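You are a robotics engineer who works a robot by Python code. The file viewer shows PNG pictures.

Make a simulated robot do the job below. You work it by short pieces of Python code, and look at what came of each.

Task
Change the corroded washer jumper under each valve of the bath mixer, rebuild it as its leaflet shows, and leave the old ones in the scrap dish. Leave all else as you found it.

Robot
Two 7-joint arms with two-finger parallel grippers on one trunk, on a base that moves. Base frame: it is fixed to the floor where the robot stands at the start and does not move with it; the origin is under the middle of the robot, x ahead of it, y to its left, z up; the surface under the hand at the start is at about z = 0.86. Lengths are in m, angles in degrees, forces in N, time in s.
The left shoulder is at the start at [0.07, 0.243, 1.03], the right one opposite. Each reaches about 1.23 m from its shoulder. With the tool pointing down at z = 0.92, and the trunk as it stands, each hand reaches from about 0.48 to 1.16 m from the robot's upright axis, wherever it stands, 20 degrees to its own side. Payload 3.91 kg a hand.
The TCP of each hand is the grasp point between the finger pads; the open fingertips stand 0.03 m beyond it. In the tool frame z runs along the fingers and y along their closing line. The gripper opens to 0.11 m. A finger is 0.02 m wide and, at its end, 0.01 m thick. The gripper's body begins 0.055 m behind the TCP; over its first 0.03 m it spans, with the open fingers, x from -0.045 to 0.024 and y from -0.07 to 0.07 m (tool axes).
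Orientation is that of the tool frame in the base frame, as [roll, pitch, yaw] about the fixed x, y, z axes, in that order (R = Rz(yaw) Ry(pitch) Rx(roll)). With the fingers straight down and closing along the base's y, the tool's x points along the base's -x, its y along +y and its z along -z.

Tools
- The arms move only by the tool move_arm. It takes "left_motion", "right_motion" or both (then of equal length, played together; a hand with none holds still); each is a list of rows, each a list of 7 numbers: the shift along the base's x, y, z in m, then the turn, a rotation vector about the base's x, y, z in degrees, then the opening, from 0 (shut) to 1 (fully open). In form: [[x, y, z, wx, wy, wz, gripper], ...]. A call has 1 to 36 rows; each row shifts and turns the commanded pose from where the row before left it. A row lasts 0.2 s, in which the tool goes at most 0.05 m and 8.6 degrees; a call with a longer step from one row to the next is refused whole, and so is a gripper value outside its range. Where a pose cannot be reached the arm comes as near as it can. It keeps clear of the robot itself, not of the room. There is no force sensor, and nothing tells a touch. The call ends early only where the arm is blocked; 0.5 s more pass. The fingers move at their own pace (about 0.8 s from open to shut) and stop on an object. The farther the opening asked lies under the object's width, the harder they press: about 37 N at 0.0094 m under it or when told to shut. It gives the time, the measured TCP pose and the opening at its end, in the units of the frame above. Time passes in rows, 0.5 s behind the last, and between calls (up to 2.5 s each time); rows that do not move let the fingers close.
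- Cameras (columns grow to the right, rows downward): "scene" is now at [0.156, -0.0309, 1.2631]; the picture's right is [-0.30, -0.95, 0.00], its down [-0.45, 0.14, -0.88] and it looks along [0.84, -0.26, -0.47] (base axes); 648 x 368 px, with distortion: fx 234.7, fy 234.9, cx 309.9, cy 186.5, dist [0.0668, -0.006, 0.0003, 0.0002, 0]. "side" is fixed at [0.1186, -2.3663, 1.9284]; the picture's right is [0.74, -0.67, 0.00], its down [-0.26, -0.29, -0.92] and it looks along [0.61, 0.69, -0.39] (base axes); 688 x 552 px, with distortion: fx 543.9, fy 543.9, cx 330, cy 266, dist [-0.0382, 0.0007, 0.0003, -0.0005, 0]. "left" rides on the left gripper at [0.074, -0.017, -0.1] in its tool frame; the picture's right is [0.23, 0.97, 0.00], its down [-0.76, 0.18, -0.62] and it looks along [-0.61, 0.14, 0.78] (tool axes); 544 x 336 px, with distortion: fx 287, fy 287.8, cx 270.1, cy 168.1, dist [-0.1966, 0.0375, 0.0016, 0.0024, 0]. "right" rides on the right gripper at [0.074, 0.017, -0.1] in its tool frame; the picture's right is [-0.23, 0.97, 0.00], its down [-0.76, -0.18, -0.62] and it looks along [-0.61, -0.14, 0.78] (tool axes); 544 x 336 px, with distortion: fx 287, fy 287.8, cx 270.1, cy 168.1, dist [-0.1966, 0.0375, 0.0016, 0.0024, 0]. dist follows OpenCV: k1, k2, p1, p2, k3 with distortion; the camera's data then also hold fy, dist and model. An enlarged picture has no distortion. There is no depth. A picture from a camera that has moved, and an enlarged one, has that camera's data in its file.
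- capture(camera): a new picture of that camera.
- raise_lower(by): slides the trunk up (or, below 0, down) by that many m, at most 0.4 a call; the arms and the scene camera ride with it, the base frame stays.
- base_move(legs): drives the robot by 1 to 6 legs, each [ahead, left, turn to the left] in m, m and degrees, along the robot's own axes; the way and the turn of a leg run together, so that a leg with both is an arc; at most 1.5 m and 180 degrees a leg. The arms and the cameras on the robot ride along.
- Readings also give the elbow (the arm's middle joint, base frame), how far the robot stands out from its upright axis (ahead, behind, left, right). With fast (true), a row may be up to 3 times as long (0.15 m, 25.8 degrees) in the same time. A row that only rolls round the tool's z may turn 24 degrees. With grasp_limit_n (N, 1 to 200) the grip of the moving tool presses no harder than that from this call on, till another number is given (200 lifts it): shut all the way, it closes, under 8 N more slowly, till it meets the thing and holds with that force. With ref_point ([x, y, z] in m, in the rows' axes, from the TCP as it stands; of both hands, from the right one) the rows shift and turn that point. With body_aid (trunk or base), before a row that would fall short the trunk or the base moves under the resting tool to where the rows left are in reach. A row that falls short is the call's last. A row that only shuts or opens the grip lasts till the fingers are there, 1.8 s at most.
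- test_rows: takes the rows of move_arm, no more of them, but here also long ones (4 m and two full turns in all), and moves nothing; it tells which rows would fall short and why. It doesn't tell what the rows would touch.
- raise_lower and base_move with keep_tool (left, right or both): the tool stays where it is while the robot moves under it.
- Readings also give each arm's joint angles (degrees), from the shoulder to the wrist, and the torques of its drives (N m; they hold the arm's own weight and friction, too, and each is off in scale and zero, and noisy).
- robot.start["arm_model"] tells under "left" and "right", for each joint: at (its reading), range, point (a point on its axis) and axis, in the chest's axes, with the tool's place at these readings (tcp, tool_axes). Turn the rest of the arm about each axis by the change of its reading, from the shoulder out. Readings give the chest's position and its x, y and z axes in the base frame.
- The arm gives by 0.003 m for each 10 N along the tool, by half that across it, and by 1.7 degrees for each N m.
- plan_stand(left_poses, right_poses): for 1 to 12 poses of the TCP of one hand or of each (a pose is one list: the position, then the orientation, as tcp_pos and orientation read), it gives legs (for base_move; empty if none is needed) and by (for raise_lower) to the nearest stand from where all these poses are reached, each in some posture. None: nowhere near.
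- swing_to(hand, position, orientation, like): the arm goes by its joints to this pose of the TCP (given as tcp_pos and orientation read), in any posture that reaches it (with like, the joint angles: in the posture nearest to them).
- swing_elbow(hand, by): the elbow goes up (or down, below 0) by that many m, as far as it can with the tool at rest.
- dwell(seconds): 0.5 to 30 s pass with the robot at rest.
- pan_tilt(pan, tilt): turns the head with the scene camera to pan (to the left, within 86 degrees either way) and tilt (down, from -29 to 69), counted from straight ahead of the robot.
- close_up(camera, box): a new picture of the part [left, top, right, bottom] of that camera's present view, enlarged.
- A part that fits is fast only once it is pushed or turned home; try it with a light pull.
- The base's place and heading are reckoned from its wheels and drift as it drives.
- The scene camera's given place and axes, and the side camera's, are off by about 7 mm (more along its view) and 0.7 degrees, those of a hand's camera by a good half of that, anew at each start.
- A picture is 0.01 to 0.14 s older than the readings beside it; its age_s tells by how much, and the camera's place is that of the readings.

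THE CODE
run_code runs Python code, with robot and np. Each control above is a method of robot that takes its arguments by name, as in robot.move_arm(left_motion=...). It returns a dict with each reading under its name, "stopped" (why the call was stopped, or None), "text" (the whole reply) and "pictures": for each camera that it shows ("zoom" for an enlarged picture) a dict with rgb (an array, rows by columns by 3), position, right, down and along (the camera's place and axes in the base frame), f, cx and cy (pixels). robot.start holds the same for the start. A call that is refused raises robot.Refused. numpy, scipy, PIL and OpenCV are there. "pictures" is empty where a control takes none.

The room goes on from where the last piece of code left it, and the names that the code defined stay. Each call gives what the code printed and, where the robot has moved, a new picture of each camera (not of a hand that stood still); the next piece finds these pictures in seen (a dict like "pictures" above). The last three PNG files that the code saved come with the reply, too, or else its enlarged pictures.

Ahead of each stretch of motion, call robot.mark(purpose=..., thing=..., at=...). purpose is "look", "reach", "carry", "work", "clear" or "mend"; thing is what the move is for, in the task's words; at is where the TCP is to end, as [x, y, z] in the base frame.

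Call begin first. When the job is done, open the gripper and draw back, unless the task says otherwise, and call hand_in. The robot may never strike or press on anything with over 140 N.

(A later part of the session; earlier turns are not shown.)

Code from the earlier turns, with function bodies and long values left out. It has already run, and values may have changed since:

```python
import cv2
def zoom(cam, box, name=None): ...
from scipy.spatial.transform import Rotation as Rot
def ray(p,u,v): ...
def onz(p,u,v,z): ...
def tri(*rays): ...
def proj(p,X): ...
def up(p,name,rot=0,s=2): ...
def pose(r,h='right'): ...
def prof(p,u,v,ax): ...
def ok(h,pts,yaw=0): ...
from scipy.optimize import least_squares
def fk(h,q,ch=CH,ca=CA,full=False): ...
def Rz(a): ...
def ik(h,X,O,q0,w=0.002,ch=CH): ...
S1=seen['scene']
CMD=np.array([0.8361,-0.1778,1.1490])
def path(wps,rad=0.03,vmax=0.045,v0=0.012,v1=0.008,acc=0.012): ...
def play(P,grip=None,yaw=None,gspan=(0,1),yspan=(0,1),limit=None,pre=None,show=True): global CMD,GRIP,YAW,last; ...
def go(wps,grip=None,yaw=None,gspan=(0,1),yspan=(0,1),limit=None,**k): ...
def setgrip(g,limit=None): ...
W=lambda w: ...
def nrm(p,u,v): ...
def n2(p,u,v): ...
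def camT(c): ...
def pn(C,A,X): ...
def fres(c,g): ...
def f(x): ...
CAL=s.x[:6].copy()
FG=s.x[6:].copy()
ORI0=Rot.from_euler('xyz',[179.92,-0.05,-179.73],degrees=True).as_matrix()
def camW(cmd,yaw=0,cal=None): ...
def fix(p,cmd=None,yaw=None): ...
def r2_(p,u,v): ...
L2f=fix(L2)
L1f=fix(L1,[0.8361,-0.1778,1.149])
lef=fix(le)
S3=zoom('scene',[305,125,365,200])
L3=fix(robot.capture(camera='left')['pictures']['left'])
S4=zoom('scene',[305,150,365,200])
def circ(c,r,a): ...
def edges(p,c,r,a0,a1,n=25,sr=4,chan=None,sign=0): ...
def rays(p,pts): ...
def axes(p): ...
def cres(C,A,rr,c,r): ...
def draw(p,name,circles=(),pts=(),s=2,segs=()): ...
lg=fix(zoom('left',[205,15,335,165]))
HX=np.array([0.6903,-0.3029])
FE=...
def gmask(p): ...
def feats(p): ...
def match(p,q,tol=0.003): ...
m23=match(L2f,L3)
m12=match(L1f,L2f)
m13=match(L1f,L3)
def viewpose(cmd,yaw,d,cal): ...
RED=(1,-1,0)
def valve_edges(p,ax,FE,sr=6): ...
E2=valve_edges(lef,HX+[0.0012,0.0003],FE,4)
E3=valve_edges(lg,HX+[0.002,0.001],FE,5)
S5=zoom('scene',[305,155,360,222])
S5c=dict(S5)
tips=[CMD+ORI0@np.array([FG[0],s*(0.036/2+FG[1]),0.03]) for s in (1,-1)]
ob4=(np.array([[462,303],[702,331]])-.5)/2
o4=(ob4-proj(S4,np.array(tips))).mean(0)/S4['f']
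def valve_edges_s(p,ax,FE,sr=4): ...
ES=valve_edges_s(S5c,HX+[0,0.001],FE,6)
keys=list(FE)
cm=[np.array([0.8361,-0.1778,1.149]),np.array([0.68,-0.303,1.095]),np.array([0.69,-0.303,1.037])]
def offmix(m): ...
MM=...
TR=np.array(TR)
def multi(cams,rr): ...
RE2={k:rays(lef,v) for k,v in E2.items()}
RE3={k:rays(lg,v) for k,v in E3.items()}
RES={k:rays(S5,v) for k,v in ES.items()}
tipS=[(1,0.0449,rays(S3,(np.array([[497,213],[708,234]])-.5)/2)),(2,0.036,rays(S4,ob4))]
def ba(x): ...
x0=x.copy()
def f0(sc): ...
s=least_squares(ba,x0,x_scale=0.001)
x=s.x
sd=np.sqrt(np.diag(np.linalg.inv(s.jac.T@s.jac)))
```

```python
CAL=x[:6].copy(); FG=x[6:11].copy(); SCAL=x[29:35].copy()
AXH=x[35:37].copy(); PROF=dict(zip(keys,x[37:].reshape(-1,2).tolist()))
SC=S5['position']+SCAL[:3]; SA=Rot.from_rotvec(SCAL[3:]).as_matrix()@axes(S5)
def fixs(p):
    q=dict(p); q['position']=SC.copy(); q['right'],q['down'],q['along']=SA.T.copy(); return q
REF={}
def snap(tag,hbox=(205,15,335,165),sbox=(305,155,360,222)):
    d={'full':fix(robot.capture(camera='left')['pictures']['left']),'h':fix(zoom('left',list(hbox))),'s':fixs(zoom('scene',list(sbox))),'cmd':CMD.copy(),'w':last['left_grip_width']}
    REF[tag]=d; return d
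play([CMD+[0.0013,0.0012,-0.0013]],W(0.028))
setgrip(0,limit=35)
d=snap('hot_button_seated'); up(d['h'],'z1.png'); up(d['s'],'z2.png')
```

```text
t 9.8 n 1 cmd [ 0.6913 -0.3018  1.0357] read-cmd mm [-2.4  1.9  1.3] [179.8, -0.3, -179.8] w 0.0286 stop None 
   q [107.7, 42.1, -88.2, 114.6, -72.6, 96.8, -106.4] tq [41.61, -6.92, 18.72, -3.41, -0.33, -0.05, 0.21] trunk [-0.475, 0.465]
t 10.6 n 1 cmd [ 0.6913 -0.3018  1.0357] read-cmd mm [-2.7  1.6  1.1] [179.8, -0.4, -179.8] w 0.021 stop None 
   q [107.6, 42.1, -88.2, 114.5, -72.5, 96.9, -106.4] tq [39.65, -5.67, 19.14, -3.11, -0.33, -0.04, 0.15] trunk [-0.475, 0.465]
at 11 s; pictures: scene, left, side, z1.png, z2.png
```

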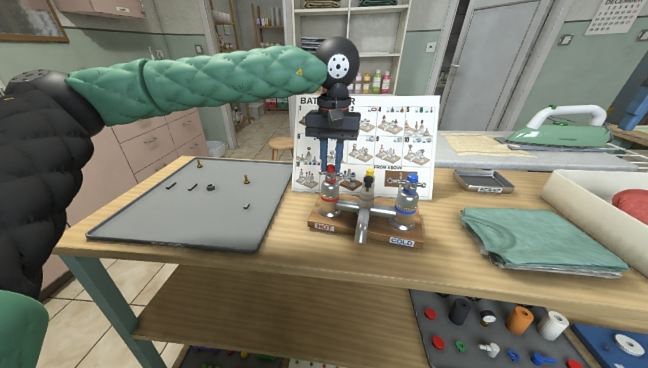

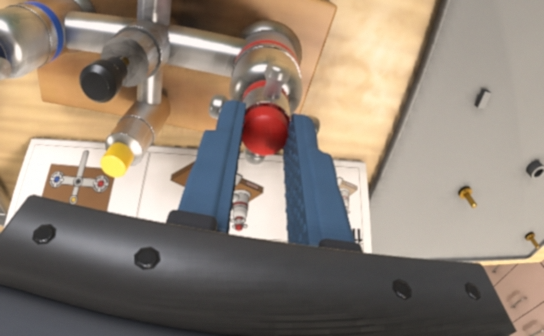

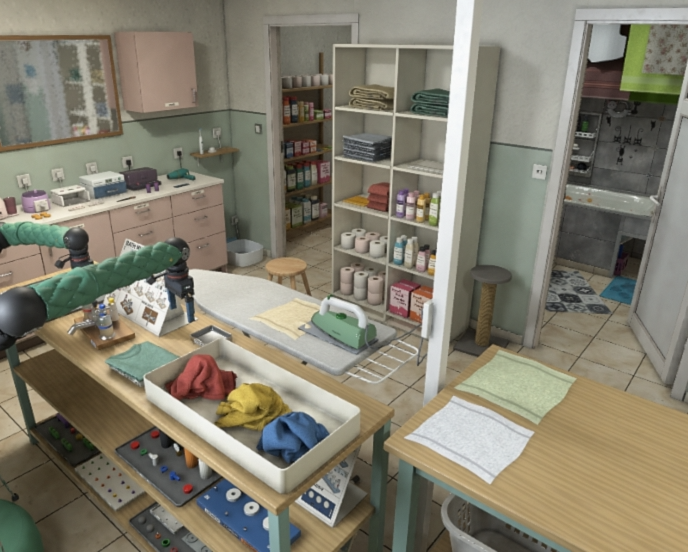

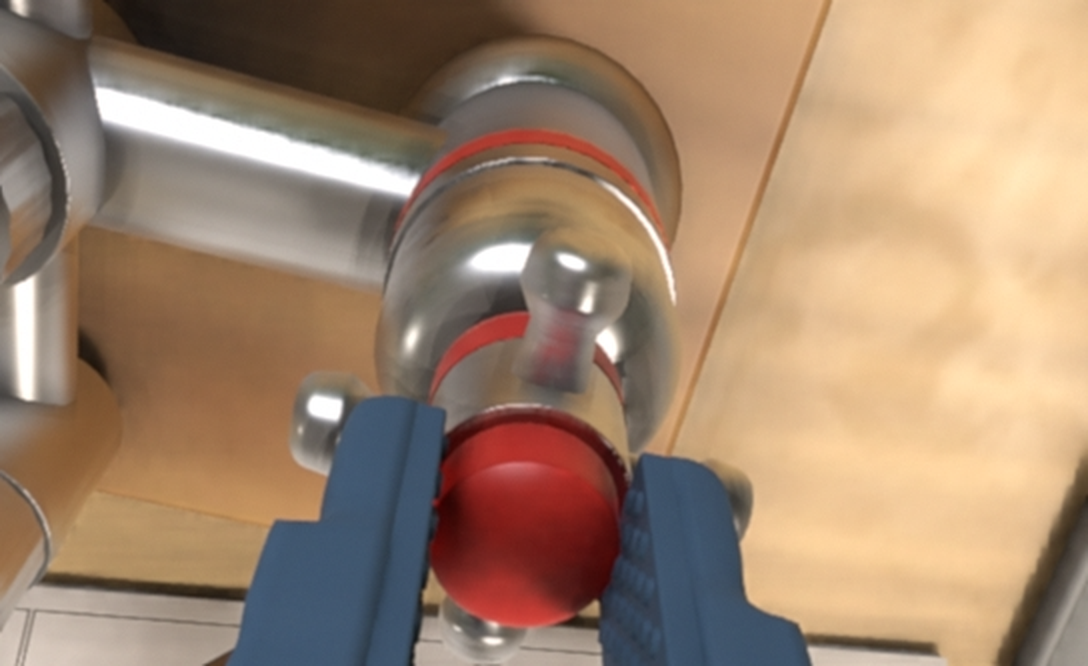

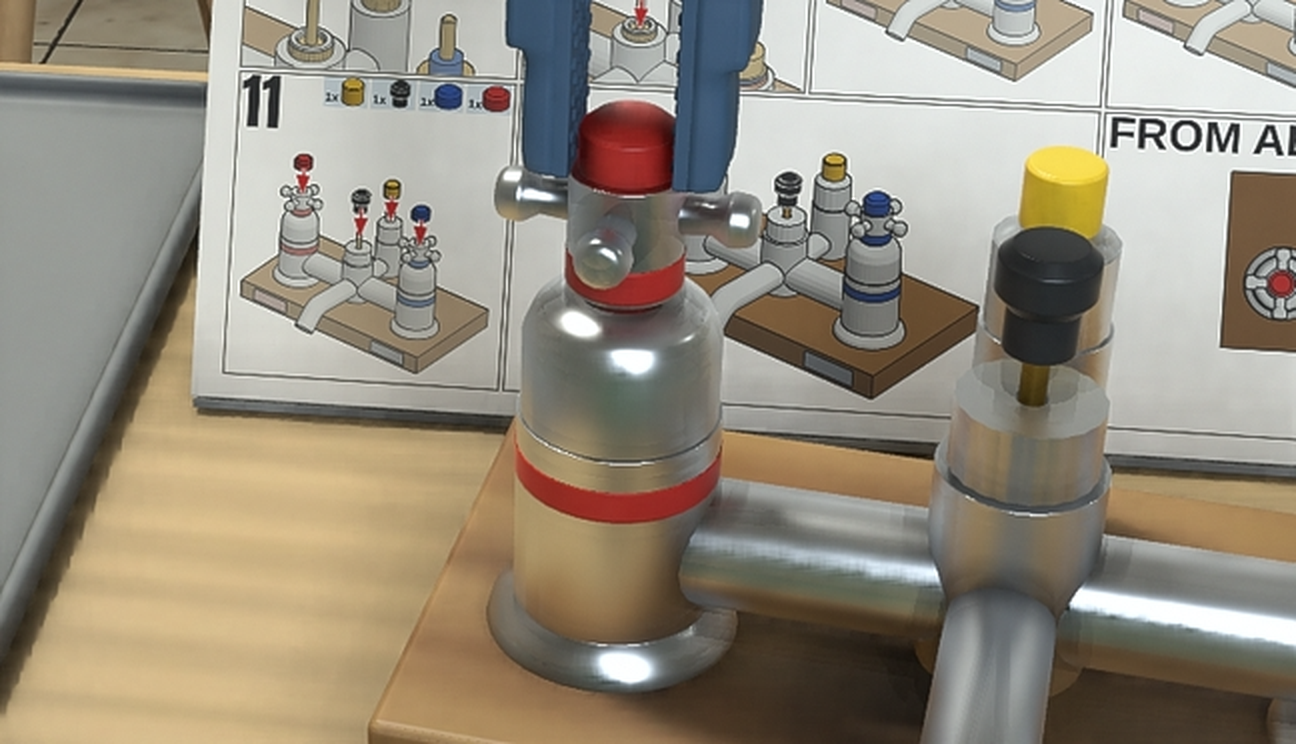

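```python
robot.mark(purpose='work',thing='red button of the hot valve',at=list(CMD+[0,0,0.018]))
play([CMD+[0,0,z] for z in (0.002,0.005,0.010,0.018)])
d=snap('hot_button_off',sbox=(305,148,360,222)); up(d['h'],'z1.png'); up(d['s'],'z2.png')
```

```text
t 11.9 n 4 cmd [ 0.6913 -0.3018  1.0537] read-cmd mm [-1.3  1.2  1.6] [179.7, -0.4, -179.8] w 0.021 stop None 
   q [108.5, 41.8, -87.3, 113.7, -71.4, 98.1, -106.5] tq [42.1, -6.54, 19.38, -4.61, -0.01, 0.12, 0.06] trunk [-0.475, 0.465]
at 12 s; pictures: scene, left, side, z1.png, z2.png
```

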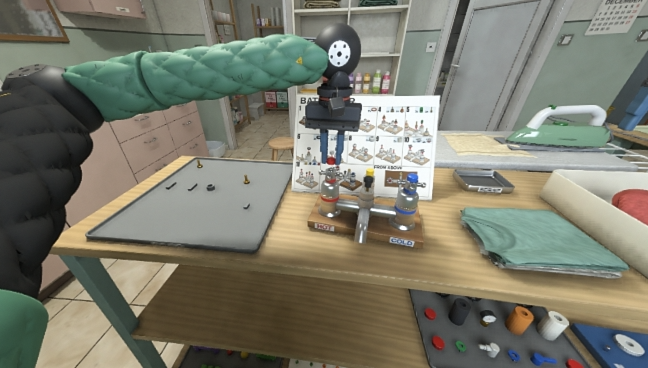

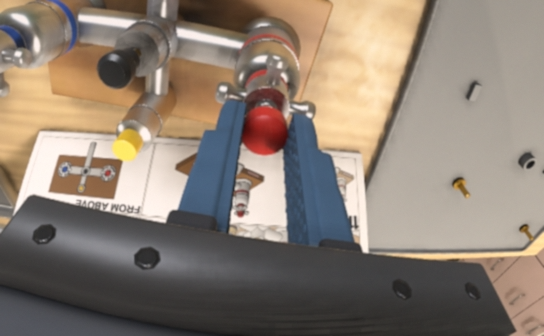

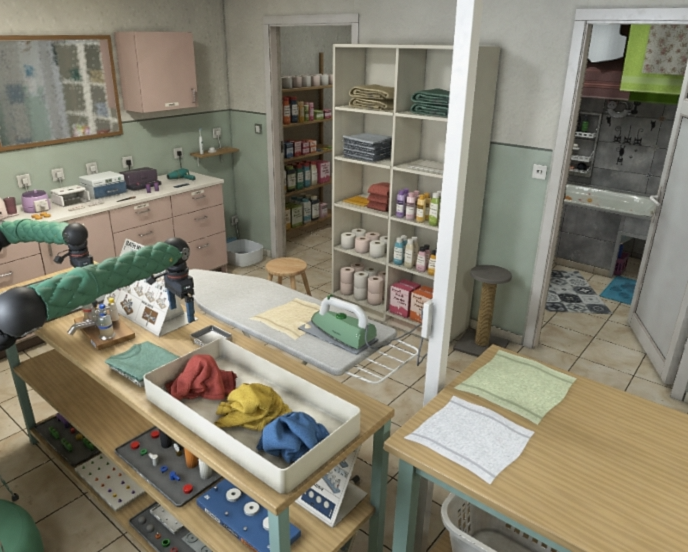

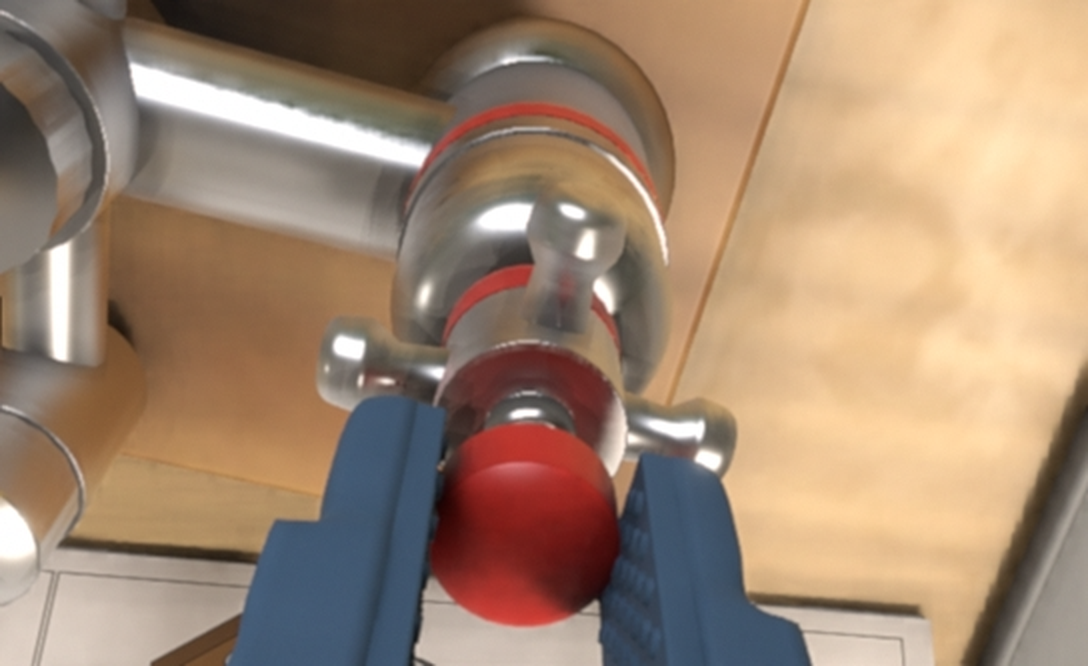

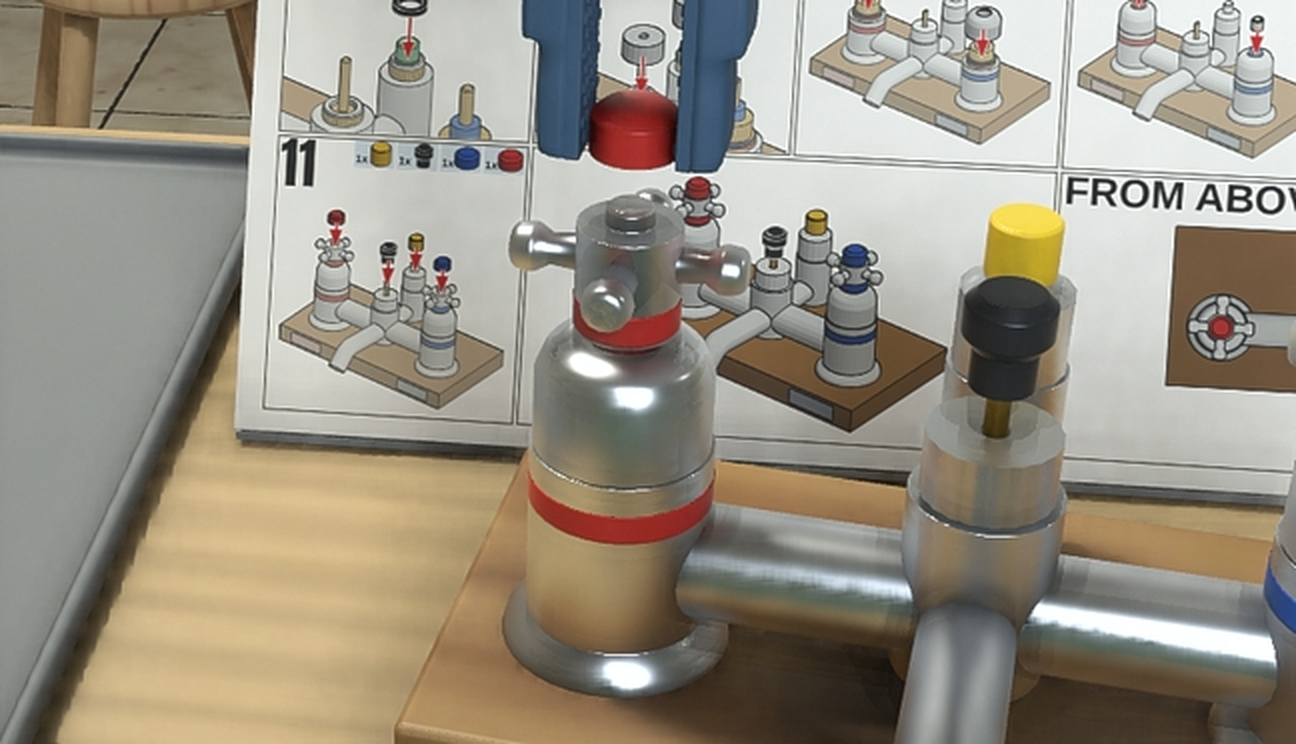

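```python
ha=fix(zoom('left',[430,65,544,135])); up(ha,'z1.png')
hb=fix(zoom('left',[435,140,544,245])); up(hb,'z2.png')
sb=fixs(zoom('scene',[185,168,275,218])); up(sb,'z3.png')
```

```text
at 12 s; pictures: z1.png, z2.png, z3.png
```

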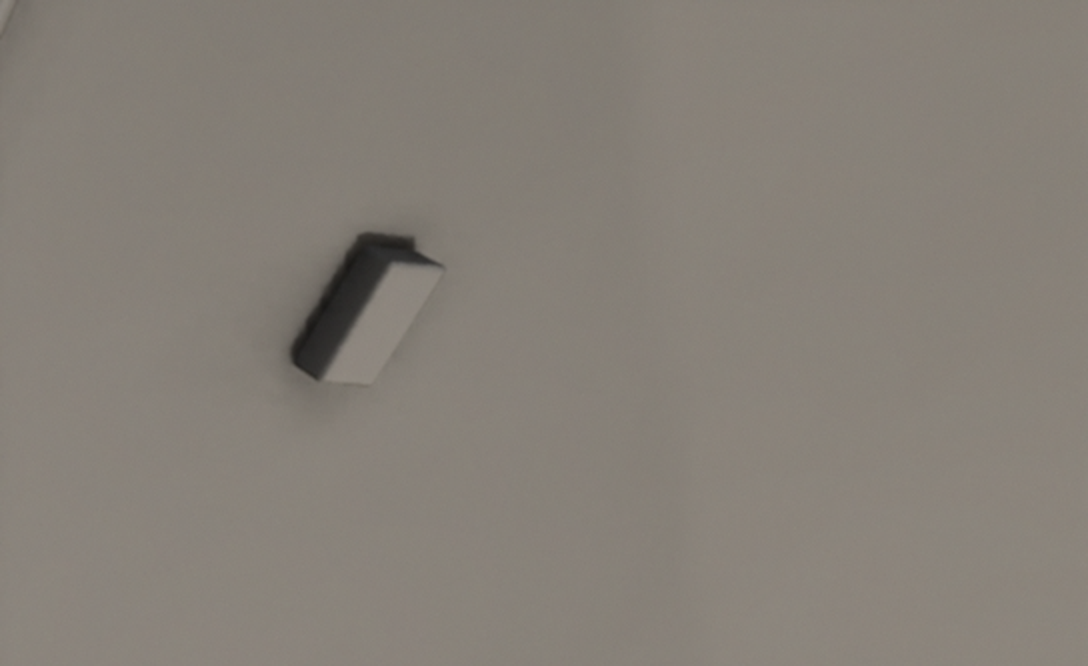

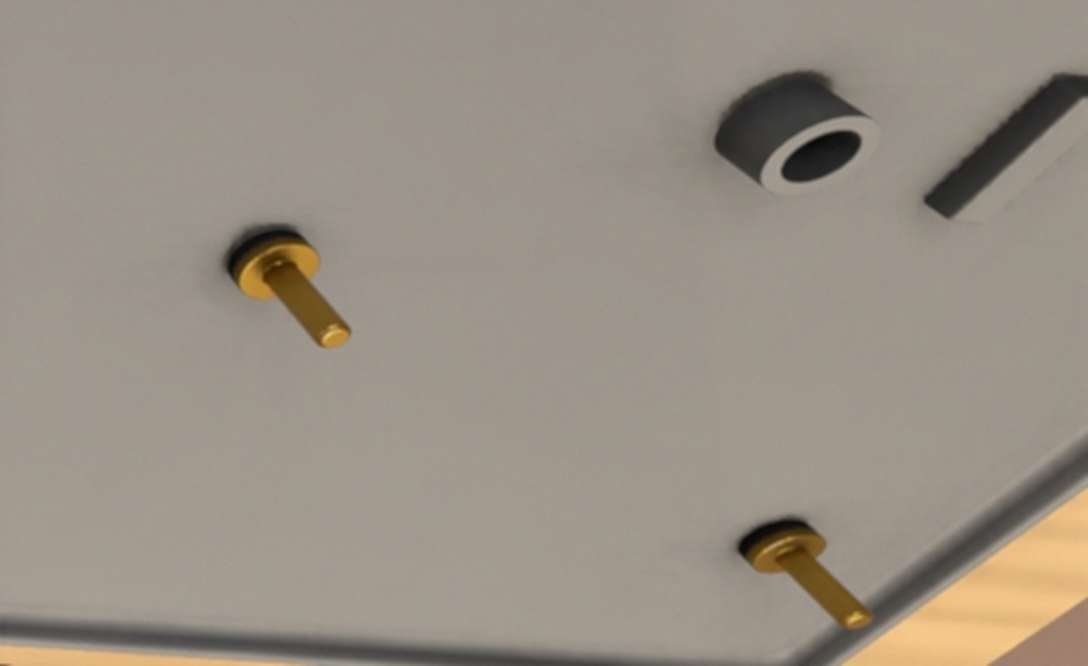

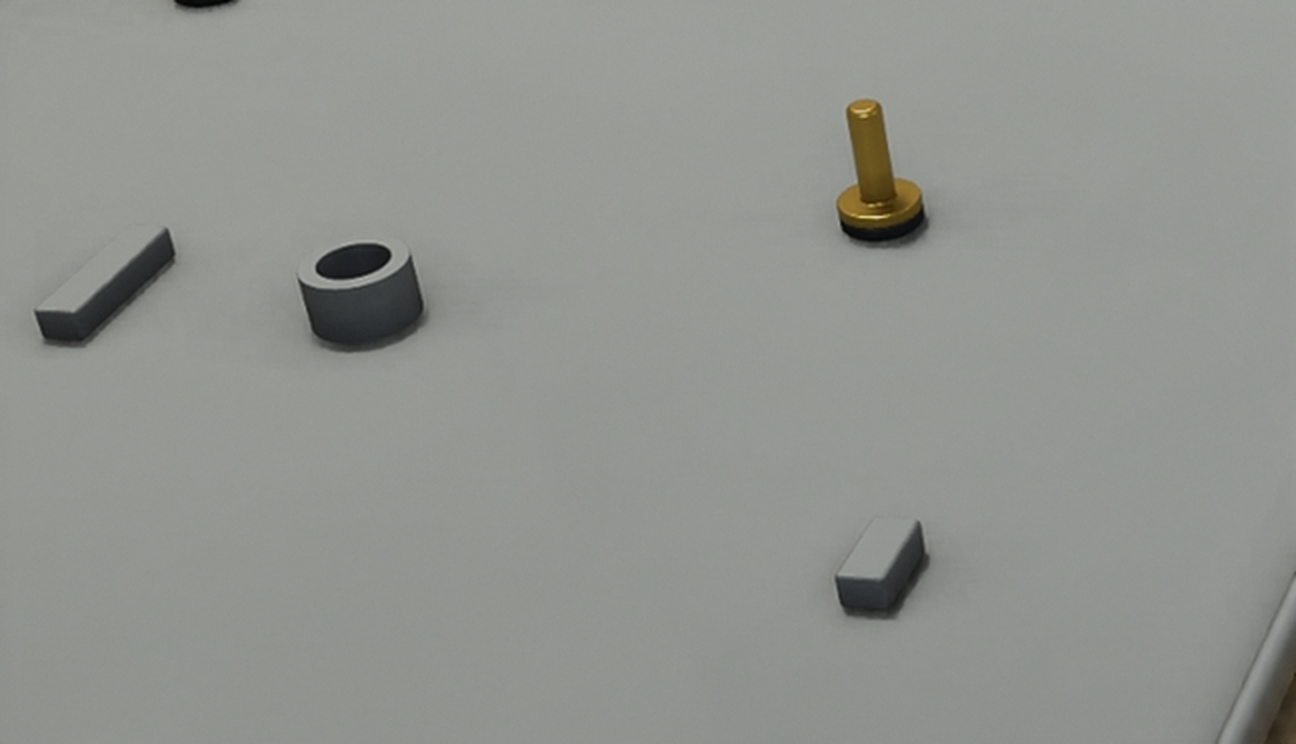

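```python
for n,p,a,b in [('bar3 top near-right',ha,(390,262),(884,579)),('bar3 top near-left',ha,(444,266),(836,576)),('bar3 bot near-right',ha,(362,245),(889,608)),('bar3 top far-right',ha,(321,380),(920,521)),('ring top',hb,(821,156),(354,262)),('j2 top',hb,(335,336),(864,106)),('j2 disc',hb,(279,268),(880,201))]:
    print(n,tri(r2_(p,*a),r2_(sb,*b)))
print(robot.test_rows(left_motion=[[-0.121,0.272,0,0,0,0,0],[0,0,-0.16,0,0,0,0],[0,0,0.1,0,0,0,0],[0.03,0.095,0,0,0,0,0],[0,0,-0.1,0,0,0,0]])['text'])
```

```text
bar3 top near-right (array([ 0.6669, -0.0786,  0.8762]), [0.0009196754453071394, 0.0009196754453072606])
bar3 top near-left (array([ 0.6655, -0.0696,  0.876 ]), [0.0007380334720096662, 0.0007380334720098055])
bar3 bot near-right (array([ 0.6668, -0.0788,  0.8696]), [0.0007518720001307555, 0.0007518720001307487])
bar3 top far-right (array([ 0.686 , -0.0757,  0.8765]), [0.0010788831338832696, 0.001078883133883125])
ring top (array([0.7337, 0.0809, 0.8844]), [0.0006999589357399062, 0.0006999589357402463])
j2 top (array([ 0.7966, -0.0073,  0.9018]), [0.0003453258223385611, 0.00034532582233881125])
j2 disc (array([ 0.7963, -0.0077,  0.8785]), [0.0004266813053517527, 0.00042668130535176746])
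every row is in reach
at 12 s; pictures: scene, side
```

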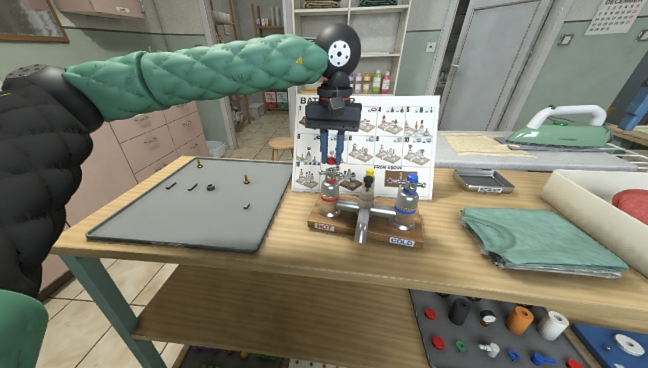

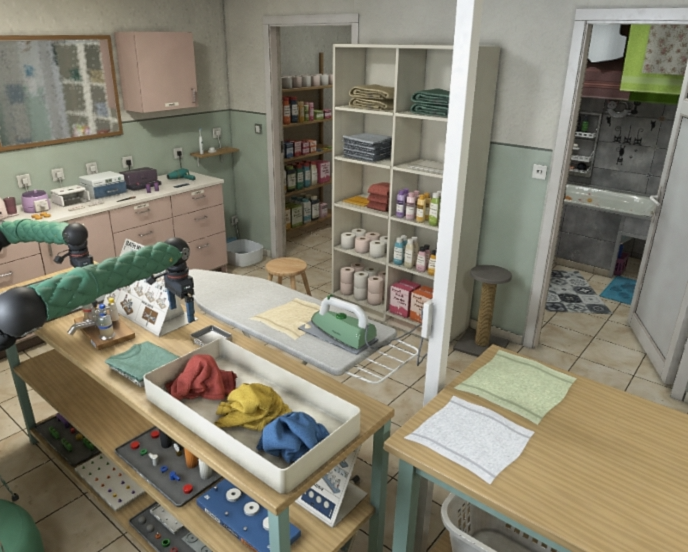

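```python
robot.mark(purpose='carry',thing='red button of the hot valve',at=[0.575,-0.03,0.902])
go([CMD+[0,0,0.012],(0.60,-0.09,1.03),(0.575,-0.03,0.96),(0.575,-0.03,0.910)],rad=[0.012,0.08,0.03])
uv=proj(fixs(S1),CMD-[0,0,0.03]); print(uv)
d=snap('hot_button_hover',hbox=(200,50,340,180),sbox=(uv[0]-30,uv[1]-35,uv[0]+50,uv[1]+15)); up(d['h'],'z1.png'); up(d['s'],'z2.png')
```

```text
t 15.3 n 12 cmd [ 0.575 -0.03   0.91 ] read-cmd mm [-2.9 -1.2  1.1] [179.9, -0.2, -179.8] w 0.021 stop None 
   q [99.5, 78.1, -90.5, 132.1, -82.8, 95.2, -125.7] tq [25.53, -6.56, 17.17, -1.69, -0.56, 0.22, 0.03] trunk [-0.475, 0.465]
[208.9601 223.6671]
at 15 s; pictures: scene, left, side, z1.png, z2.png
```

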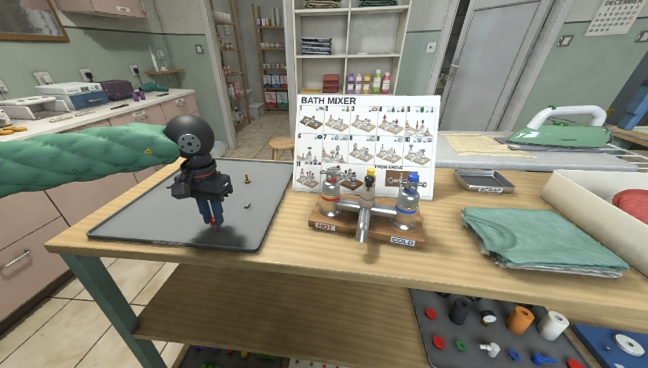

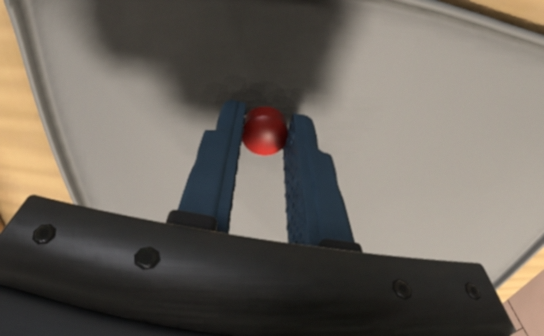

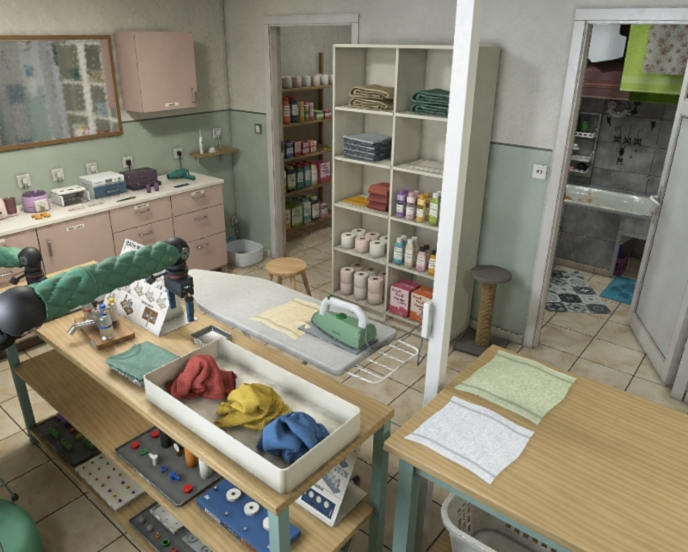

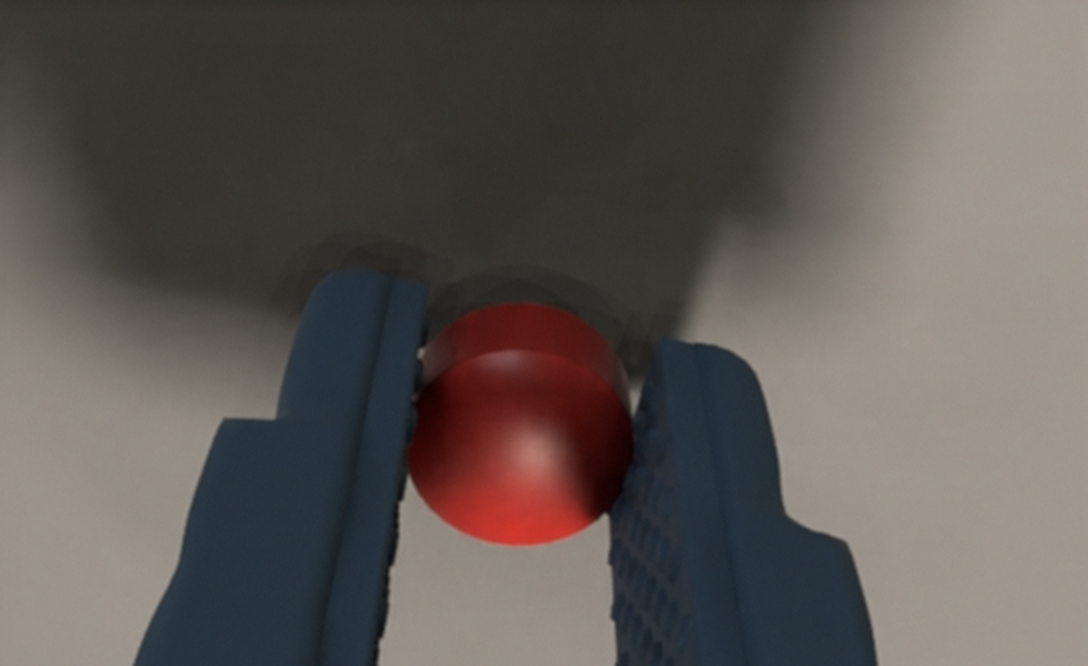

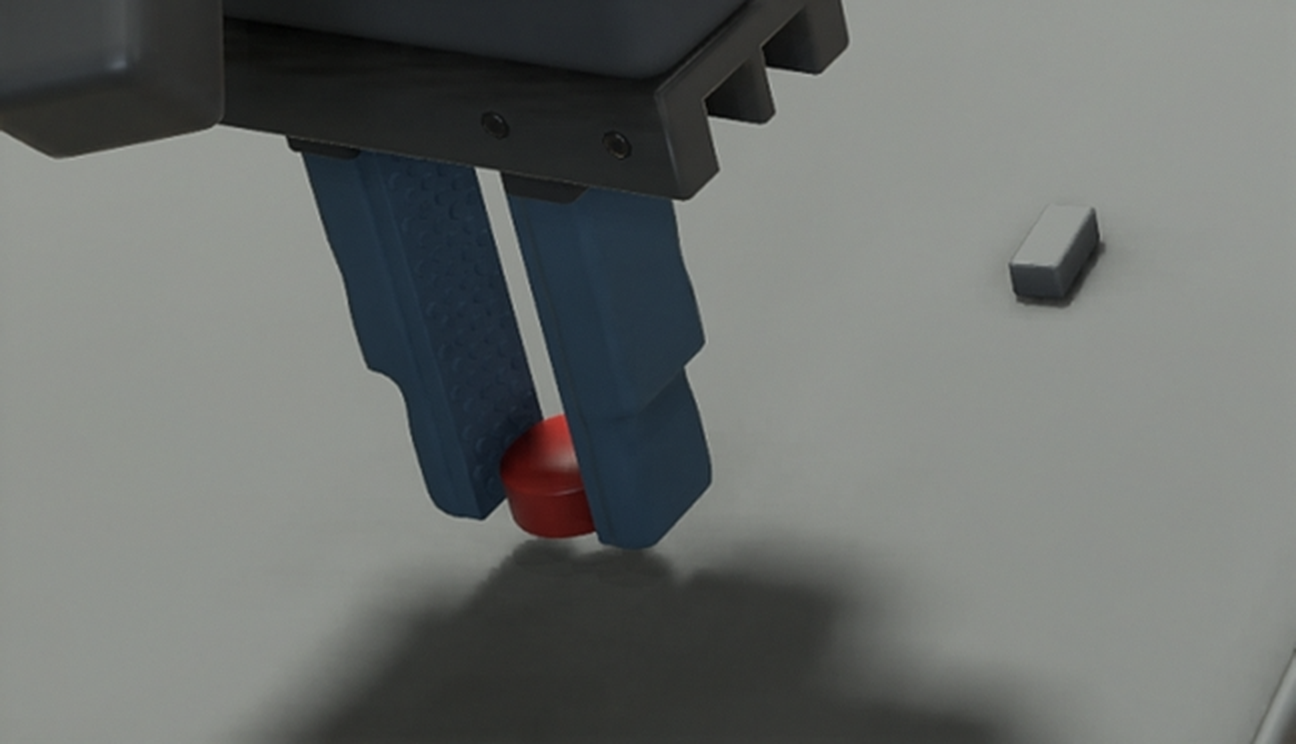

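```python
def tipsW(cmd,w,yaw=0): return np.array([np.array(cmd)+Rz(yaw)@ORI0@np.array([FG[0],s*(w/2+FG[1]),0.03]) for s in(1,-1)])
print(proj(d['s'],tipsW(CMD,0.021))*2+.5)
def shift(a,b,box,sr=25):
    A=cv2.cvtColor(a['rgb'],cv2.COLOR_RGB2GRAY).astype(np.float32);B=cv2.cvtColor(b['rgb'],cv2.COLOR_RGB2GRAY).astype(np.float32)
    l,t,r_,bt=map(int,box); T=A[t:bt,l:r_]; l0,t0=max(l-sr,0),max(t-sr,0)
    M=cv2.matchTemplate(B[t0:bt+sr,l0:r_+sr],T,cv2.TM_CCOEFF_NORMED); j,i=np.unravel_index(M.argmax(),M.shape)
    def sp(m): 
        return 0.5*(m[0]-m[2])/(m[0]-2*m[1]+m[2]) if len(m)==3 else 0
    return np.array([l0+i+sp(M[j,max(i-1,0):i+2])-l,t0+j+sp(M[max(j-1,0):j+2,i])-t]),M.max()
d0=d; sbx=(uv[0]-30,uv[1]-35,uv[0]+50,uv[1]+15)
play([CMD+[0,0,-0.005],CMD+[0,0,-0.0085]])
d=snap('hot_button_down',hbox=(200,50,340,180),sbox=sbx); up(d['h'],'z1.png'); up(d['s'],'z2.png')
print('fingers',shift(d0['s'],d['s'],(200,150,360,255)),'bar',shift(d0['s'],d['s'],(495,95,560,160)))
print('expected',proj(d['s'],d['cmd']-[0,0,.02])-proj(d['s'],d0['cmd']-[0,0,.02]))
```

```text
[[400.7151 541.8374]
 [519.9436 564.5372]]
t 16.1 n 2 cmd [ 0.575  -0.03    0.9015] read-cmd mm [-1.6 -0.3  0.8] [179.9, -0.2, -179.8] w 0.021 stop None 
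   q [98.7, 78.2, -90.8, 132.1, -83.7, 94.5, -125.9] tq [24.96, -6.87, 17.14, -2.37, -0.41, 0.16, -0.38] trunk [-0.475, 0.465]
fingers (array([ 4.7793, 20.7401]), np.float32(0.9684161)) bar (array([-0.0045,  0.0104]), np.float32(0.9995251))
expected [ 5.6411 20.808 ]
at 16 s; pictures: scene, left, side, z1.png, z2.png
```

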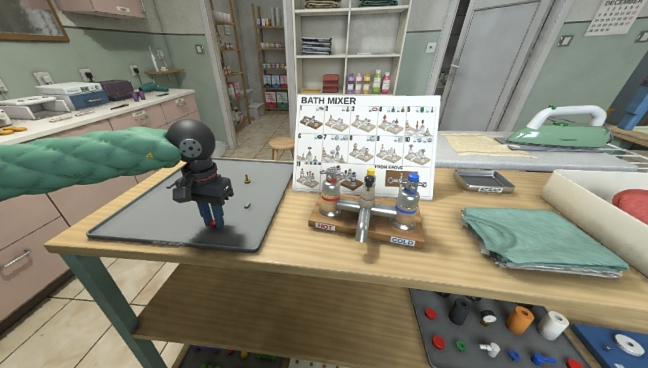

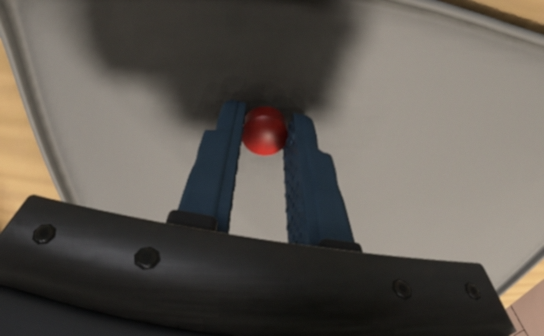

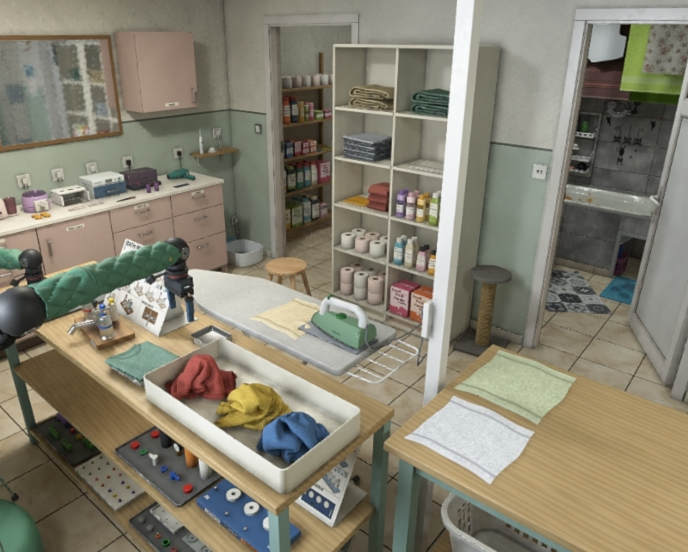

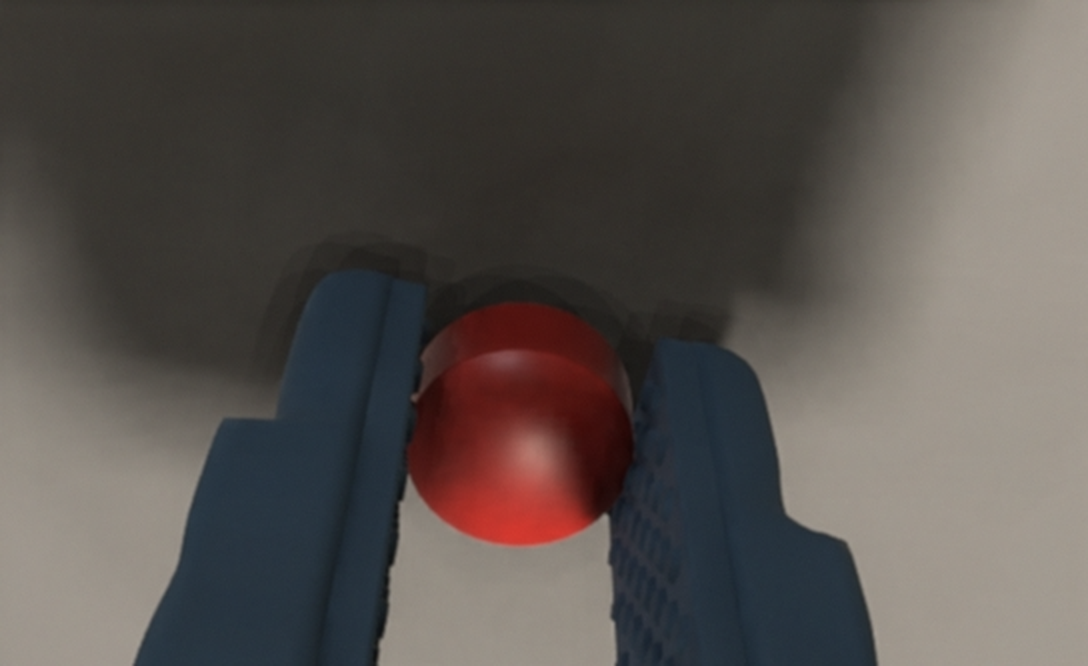

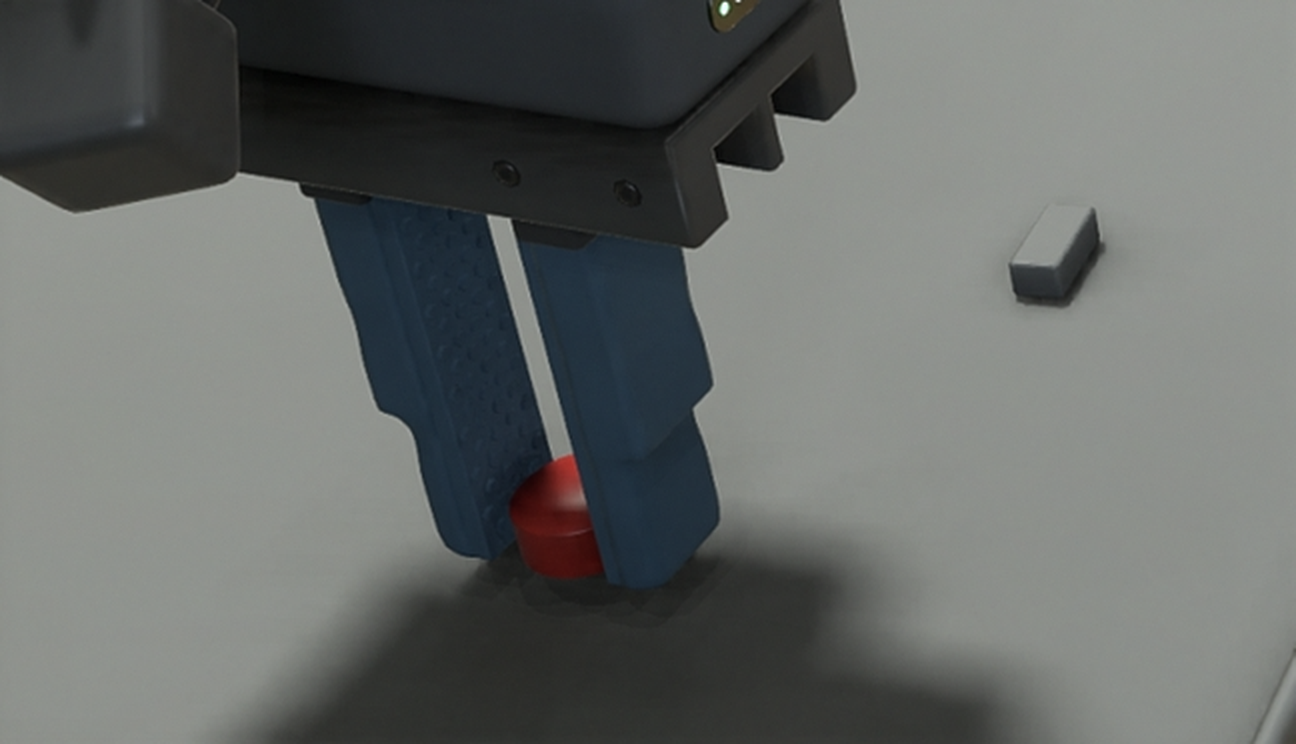

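```python
SOBS=[(cm[1],0.0449,0,rays(S3,(np.array([[497,213],[708,234]])-.5)/2)),(cm[2],0.036,0,rays(S4,ob4)),
(d0['cmd'],0.021,0,rays(d0['s'],(np.array([[484,519],[599,543]])-.5)/2)),(d['cmd'],0.021,0,rays(d['s'],(np.array([[492,558],[608,583]])-.5)/2))]
def fs(sc,show=False):
    C=S5['position']+sc[:3]; A=Rot.from_rotvec(sc[3:6]).as_matrix()@axes(S5); out=[(sc[:3]-[0,0,-0.005])/0.012,sc[3:6]/np.radians(0.7)]
    for c,w,y,o in SOBS:
        e=pn(C,A,tipsW(c,w,y))-o[:,:2]; out+= [e.mean(0)/0.0016,(e[0]-e[1])/0.001]
    for k in ('band1','band0','flange','hband','bbot'): out.append(cres(C,A,RES[k],(*AXH,PROF[k][1]),PROF[k][0])/0.003)
    return np.concatenate(out)
s=least_squares(fs,SCAL,x_scale=.001,loss='soft_l1'); print(s.x[:3]*1e3,np.degrees(s.x[3:])); print(s.fun.round(1))
SCAL=s.x.copy(); SC=S5['position']+SCAL[:3]; SA=Rot.from_rotvec(SCAL[3:]).as_matrix()@axes(S5)
sb=fixs(sb)
for n,p,a,b in [('bar3 top near-right',ha,(390,262),(884,579)),('bar3 bot near-right',ha,(362,245),(889,608)),('bar3 top far-right',ha,(321,380),(920,521)),('ring top',hb,(821,156),(354,262)),('j2 top',hb,(335,336),(864,106)),('j2 disc',hb,(279,268),(880,201))]:
    print(n,tri(r2_(p,*a),r2_(sb,*b)))
```

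```text
[  7.8    -10.3873 -10.0645] [ 0.6934 -0.357   1.2504]
[ 0.6 -0.9 -0.4  1.  -0.5  1.8 -0.6  4.5  1.8  0.8 -0.6 -0.1  2.   0.2 -3.7  0.   0.3  0.4 -3.2  0.   0.8  0.6 -0.2 -0.2 -0.2 -0.3 -0.2 -0.3 -0.2
 -0.2 -0.2 -0.1 -0.1 -0.  -0.3 -0.3 -0.3 -0.3 -0.4 -0.4 -0.3 -0.3 -0.3 -0.3 -0.2 -0.1 -0.7 -0.8 -1.  -1.1 -1.2 -1.2 -1.2  0.5  0.   0.5 -0.7 -0.4
  0.6  0.6  0.5  0.6  0.6  0.6  0.6  0.6  0.6  0.6  0.6  0.6 -0.2 -0.1 -0.   0.1  0.2  0.1  0.1  0.1  0.1  0.  -0.  -0.1]
bar3 top near-right (array([ 0.6684, -0.0694,  0.8689]), [0.0010361847596007721, 0.001036184759600816])
bar3 bot near-right (array([ 0.6683, -0.0696,  0.862 ]), [0.0012045172942052632, 0.001204517294205152])
bar3 top far-right (array([ 0.6882, -0.0661,  0.8689]), [0.0009455390407857028, 0.0009455390407855846])
ring top (array([0.7397, 0.1024, 0.8733]), [0.001712490281540913, 0.001712490281540988])
j2 top (array([0.8054, 0.0095, 0.8917]), [0.0020376521092066806, 0.0020376521092067726])
j2 disc (array([0.8051, 0.0091, 0.8673]), [0.0020138971536537115, 0.002013897153653709])
at 16 s; pictures: none, as the robot has not moved
```

```python
d1=d
play([CMD+[0,0,-0.005],CMD+[0,0,-0.009]])
d=snap('hot_button_down2',hbox=(200,50,340,180),sbox=sbx); up(d['h'],'z1.png'); up(d['s'],'z2.png')
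print('fingers',shift(d1['s'],d['s'],(205,170,365,275)),'bar',shift(d1['s'],d['s'],(495,95,560,160)))
print('expected',proj(d['s'],d['cmd']-[0,0,.02])-proj(d['s'],d1['cmd']-[0,0,.02]))
print('button in hand',shift(d1['h'],d['h'],(215,145,310,280)))
```

```text
t 16.9 n 2 cmd [ 0.575  -0.03    0.8925] read-cmd mm [-1.   1.2  3. ] [179.9, -0.1, -179.8] w 0.021 stop None 
   q [101.2, 78.2, -94.1, 132.2, -84.1, 93.4, -126.0] tq [22.39, -9.11, 14.73, -0.62, -0.3, -0.18, 0.24] trunk [-0.475, 0.465]
fingers (array([4.1778, 9.6561]), np.float32(0.96478885)) bar (array([-0.8117, -2.9083]), np.float32(0.9960261))
expected [ 5.7547 20.8924]
button in hand (array([0.0098, 0.1265]), np.float32(0.9925875))
at 17 s; pictures: scene, left, side, z1.png, z2.png
```

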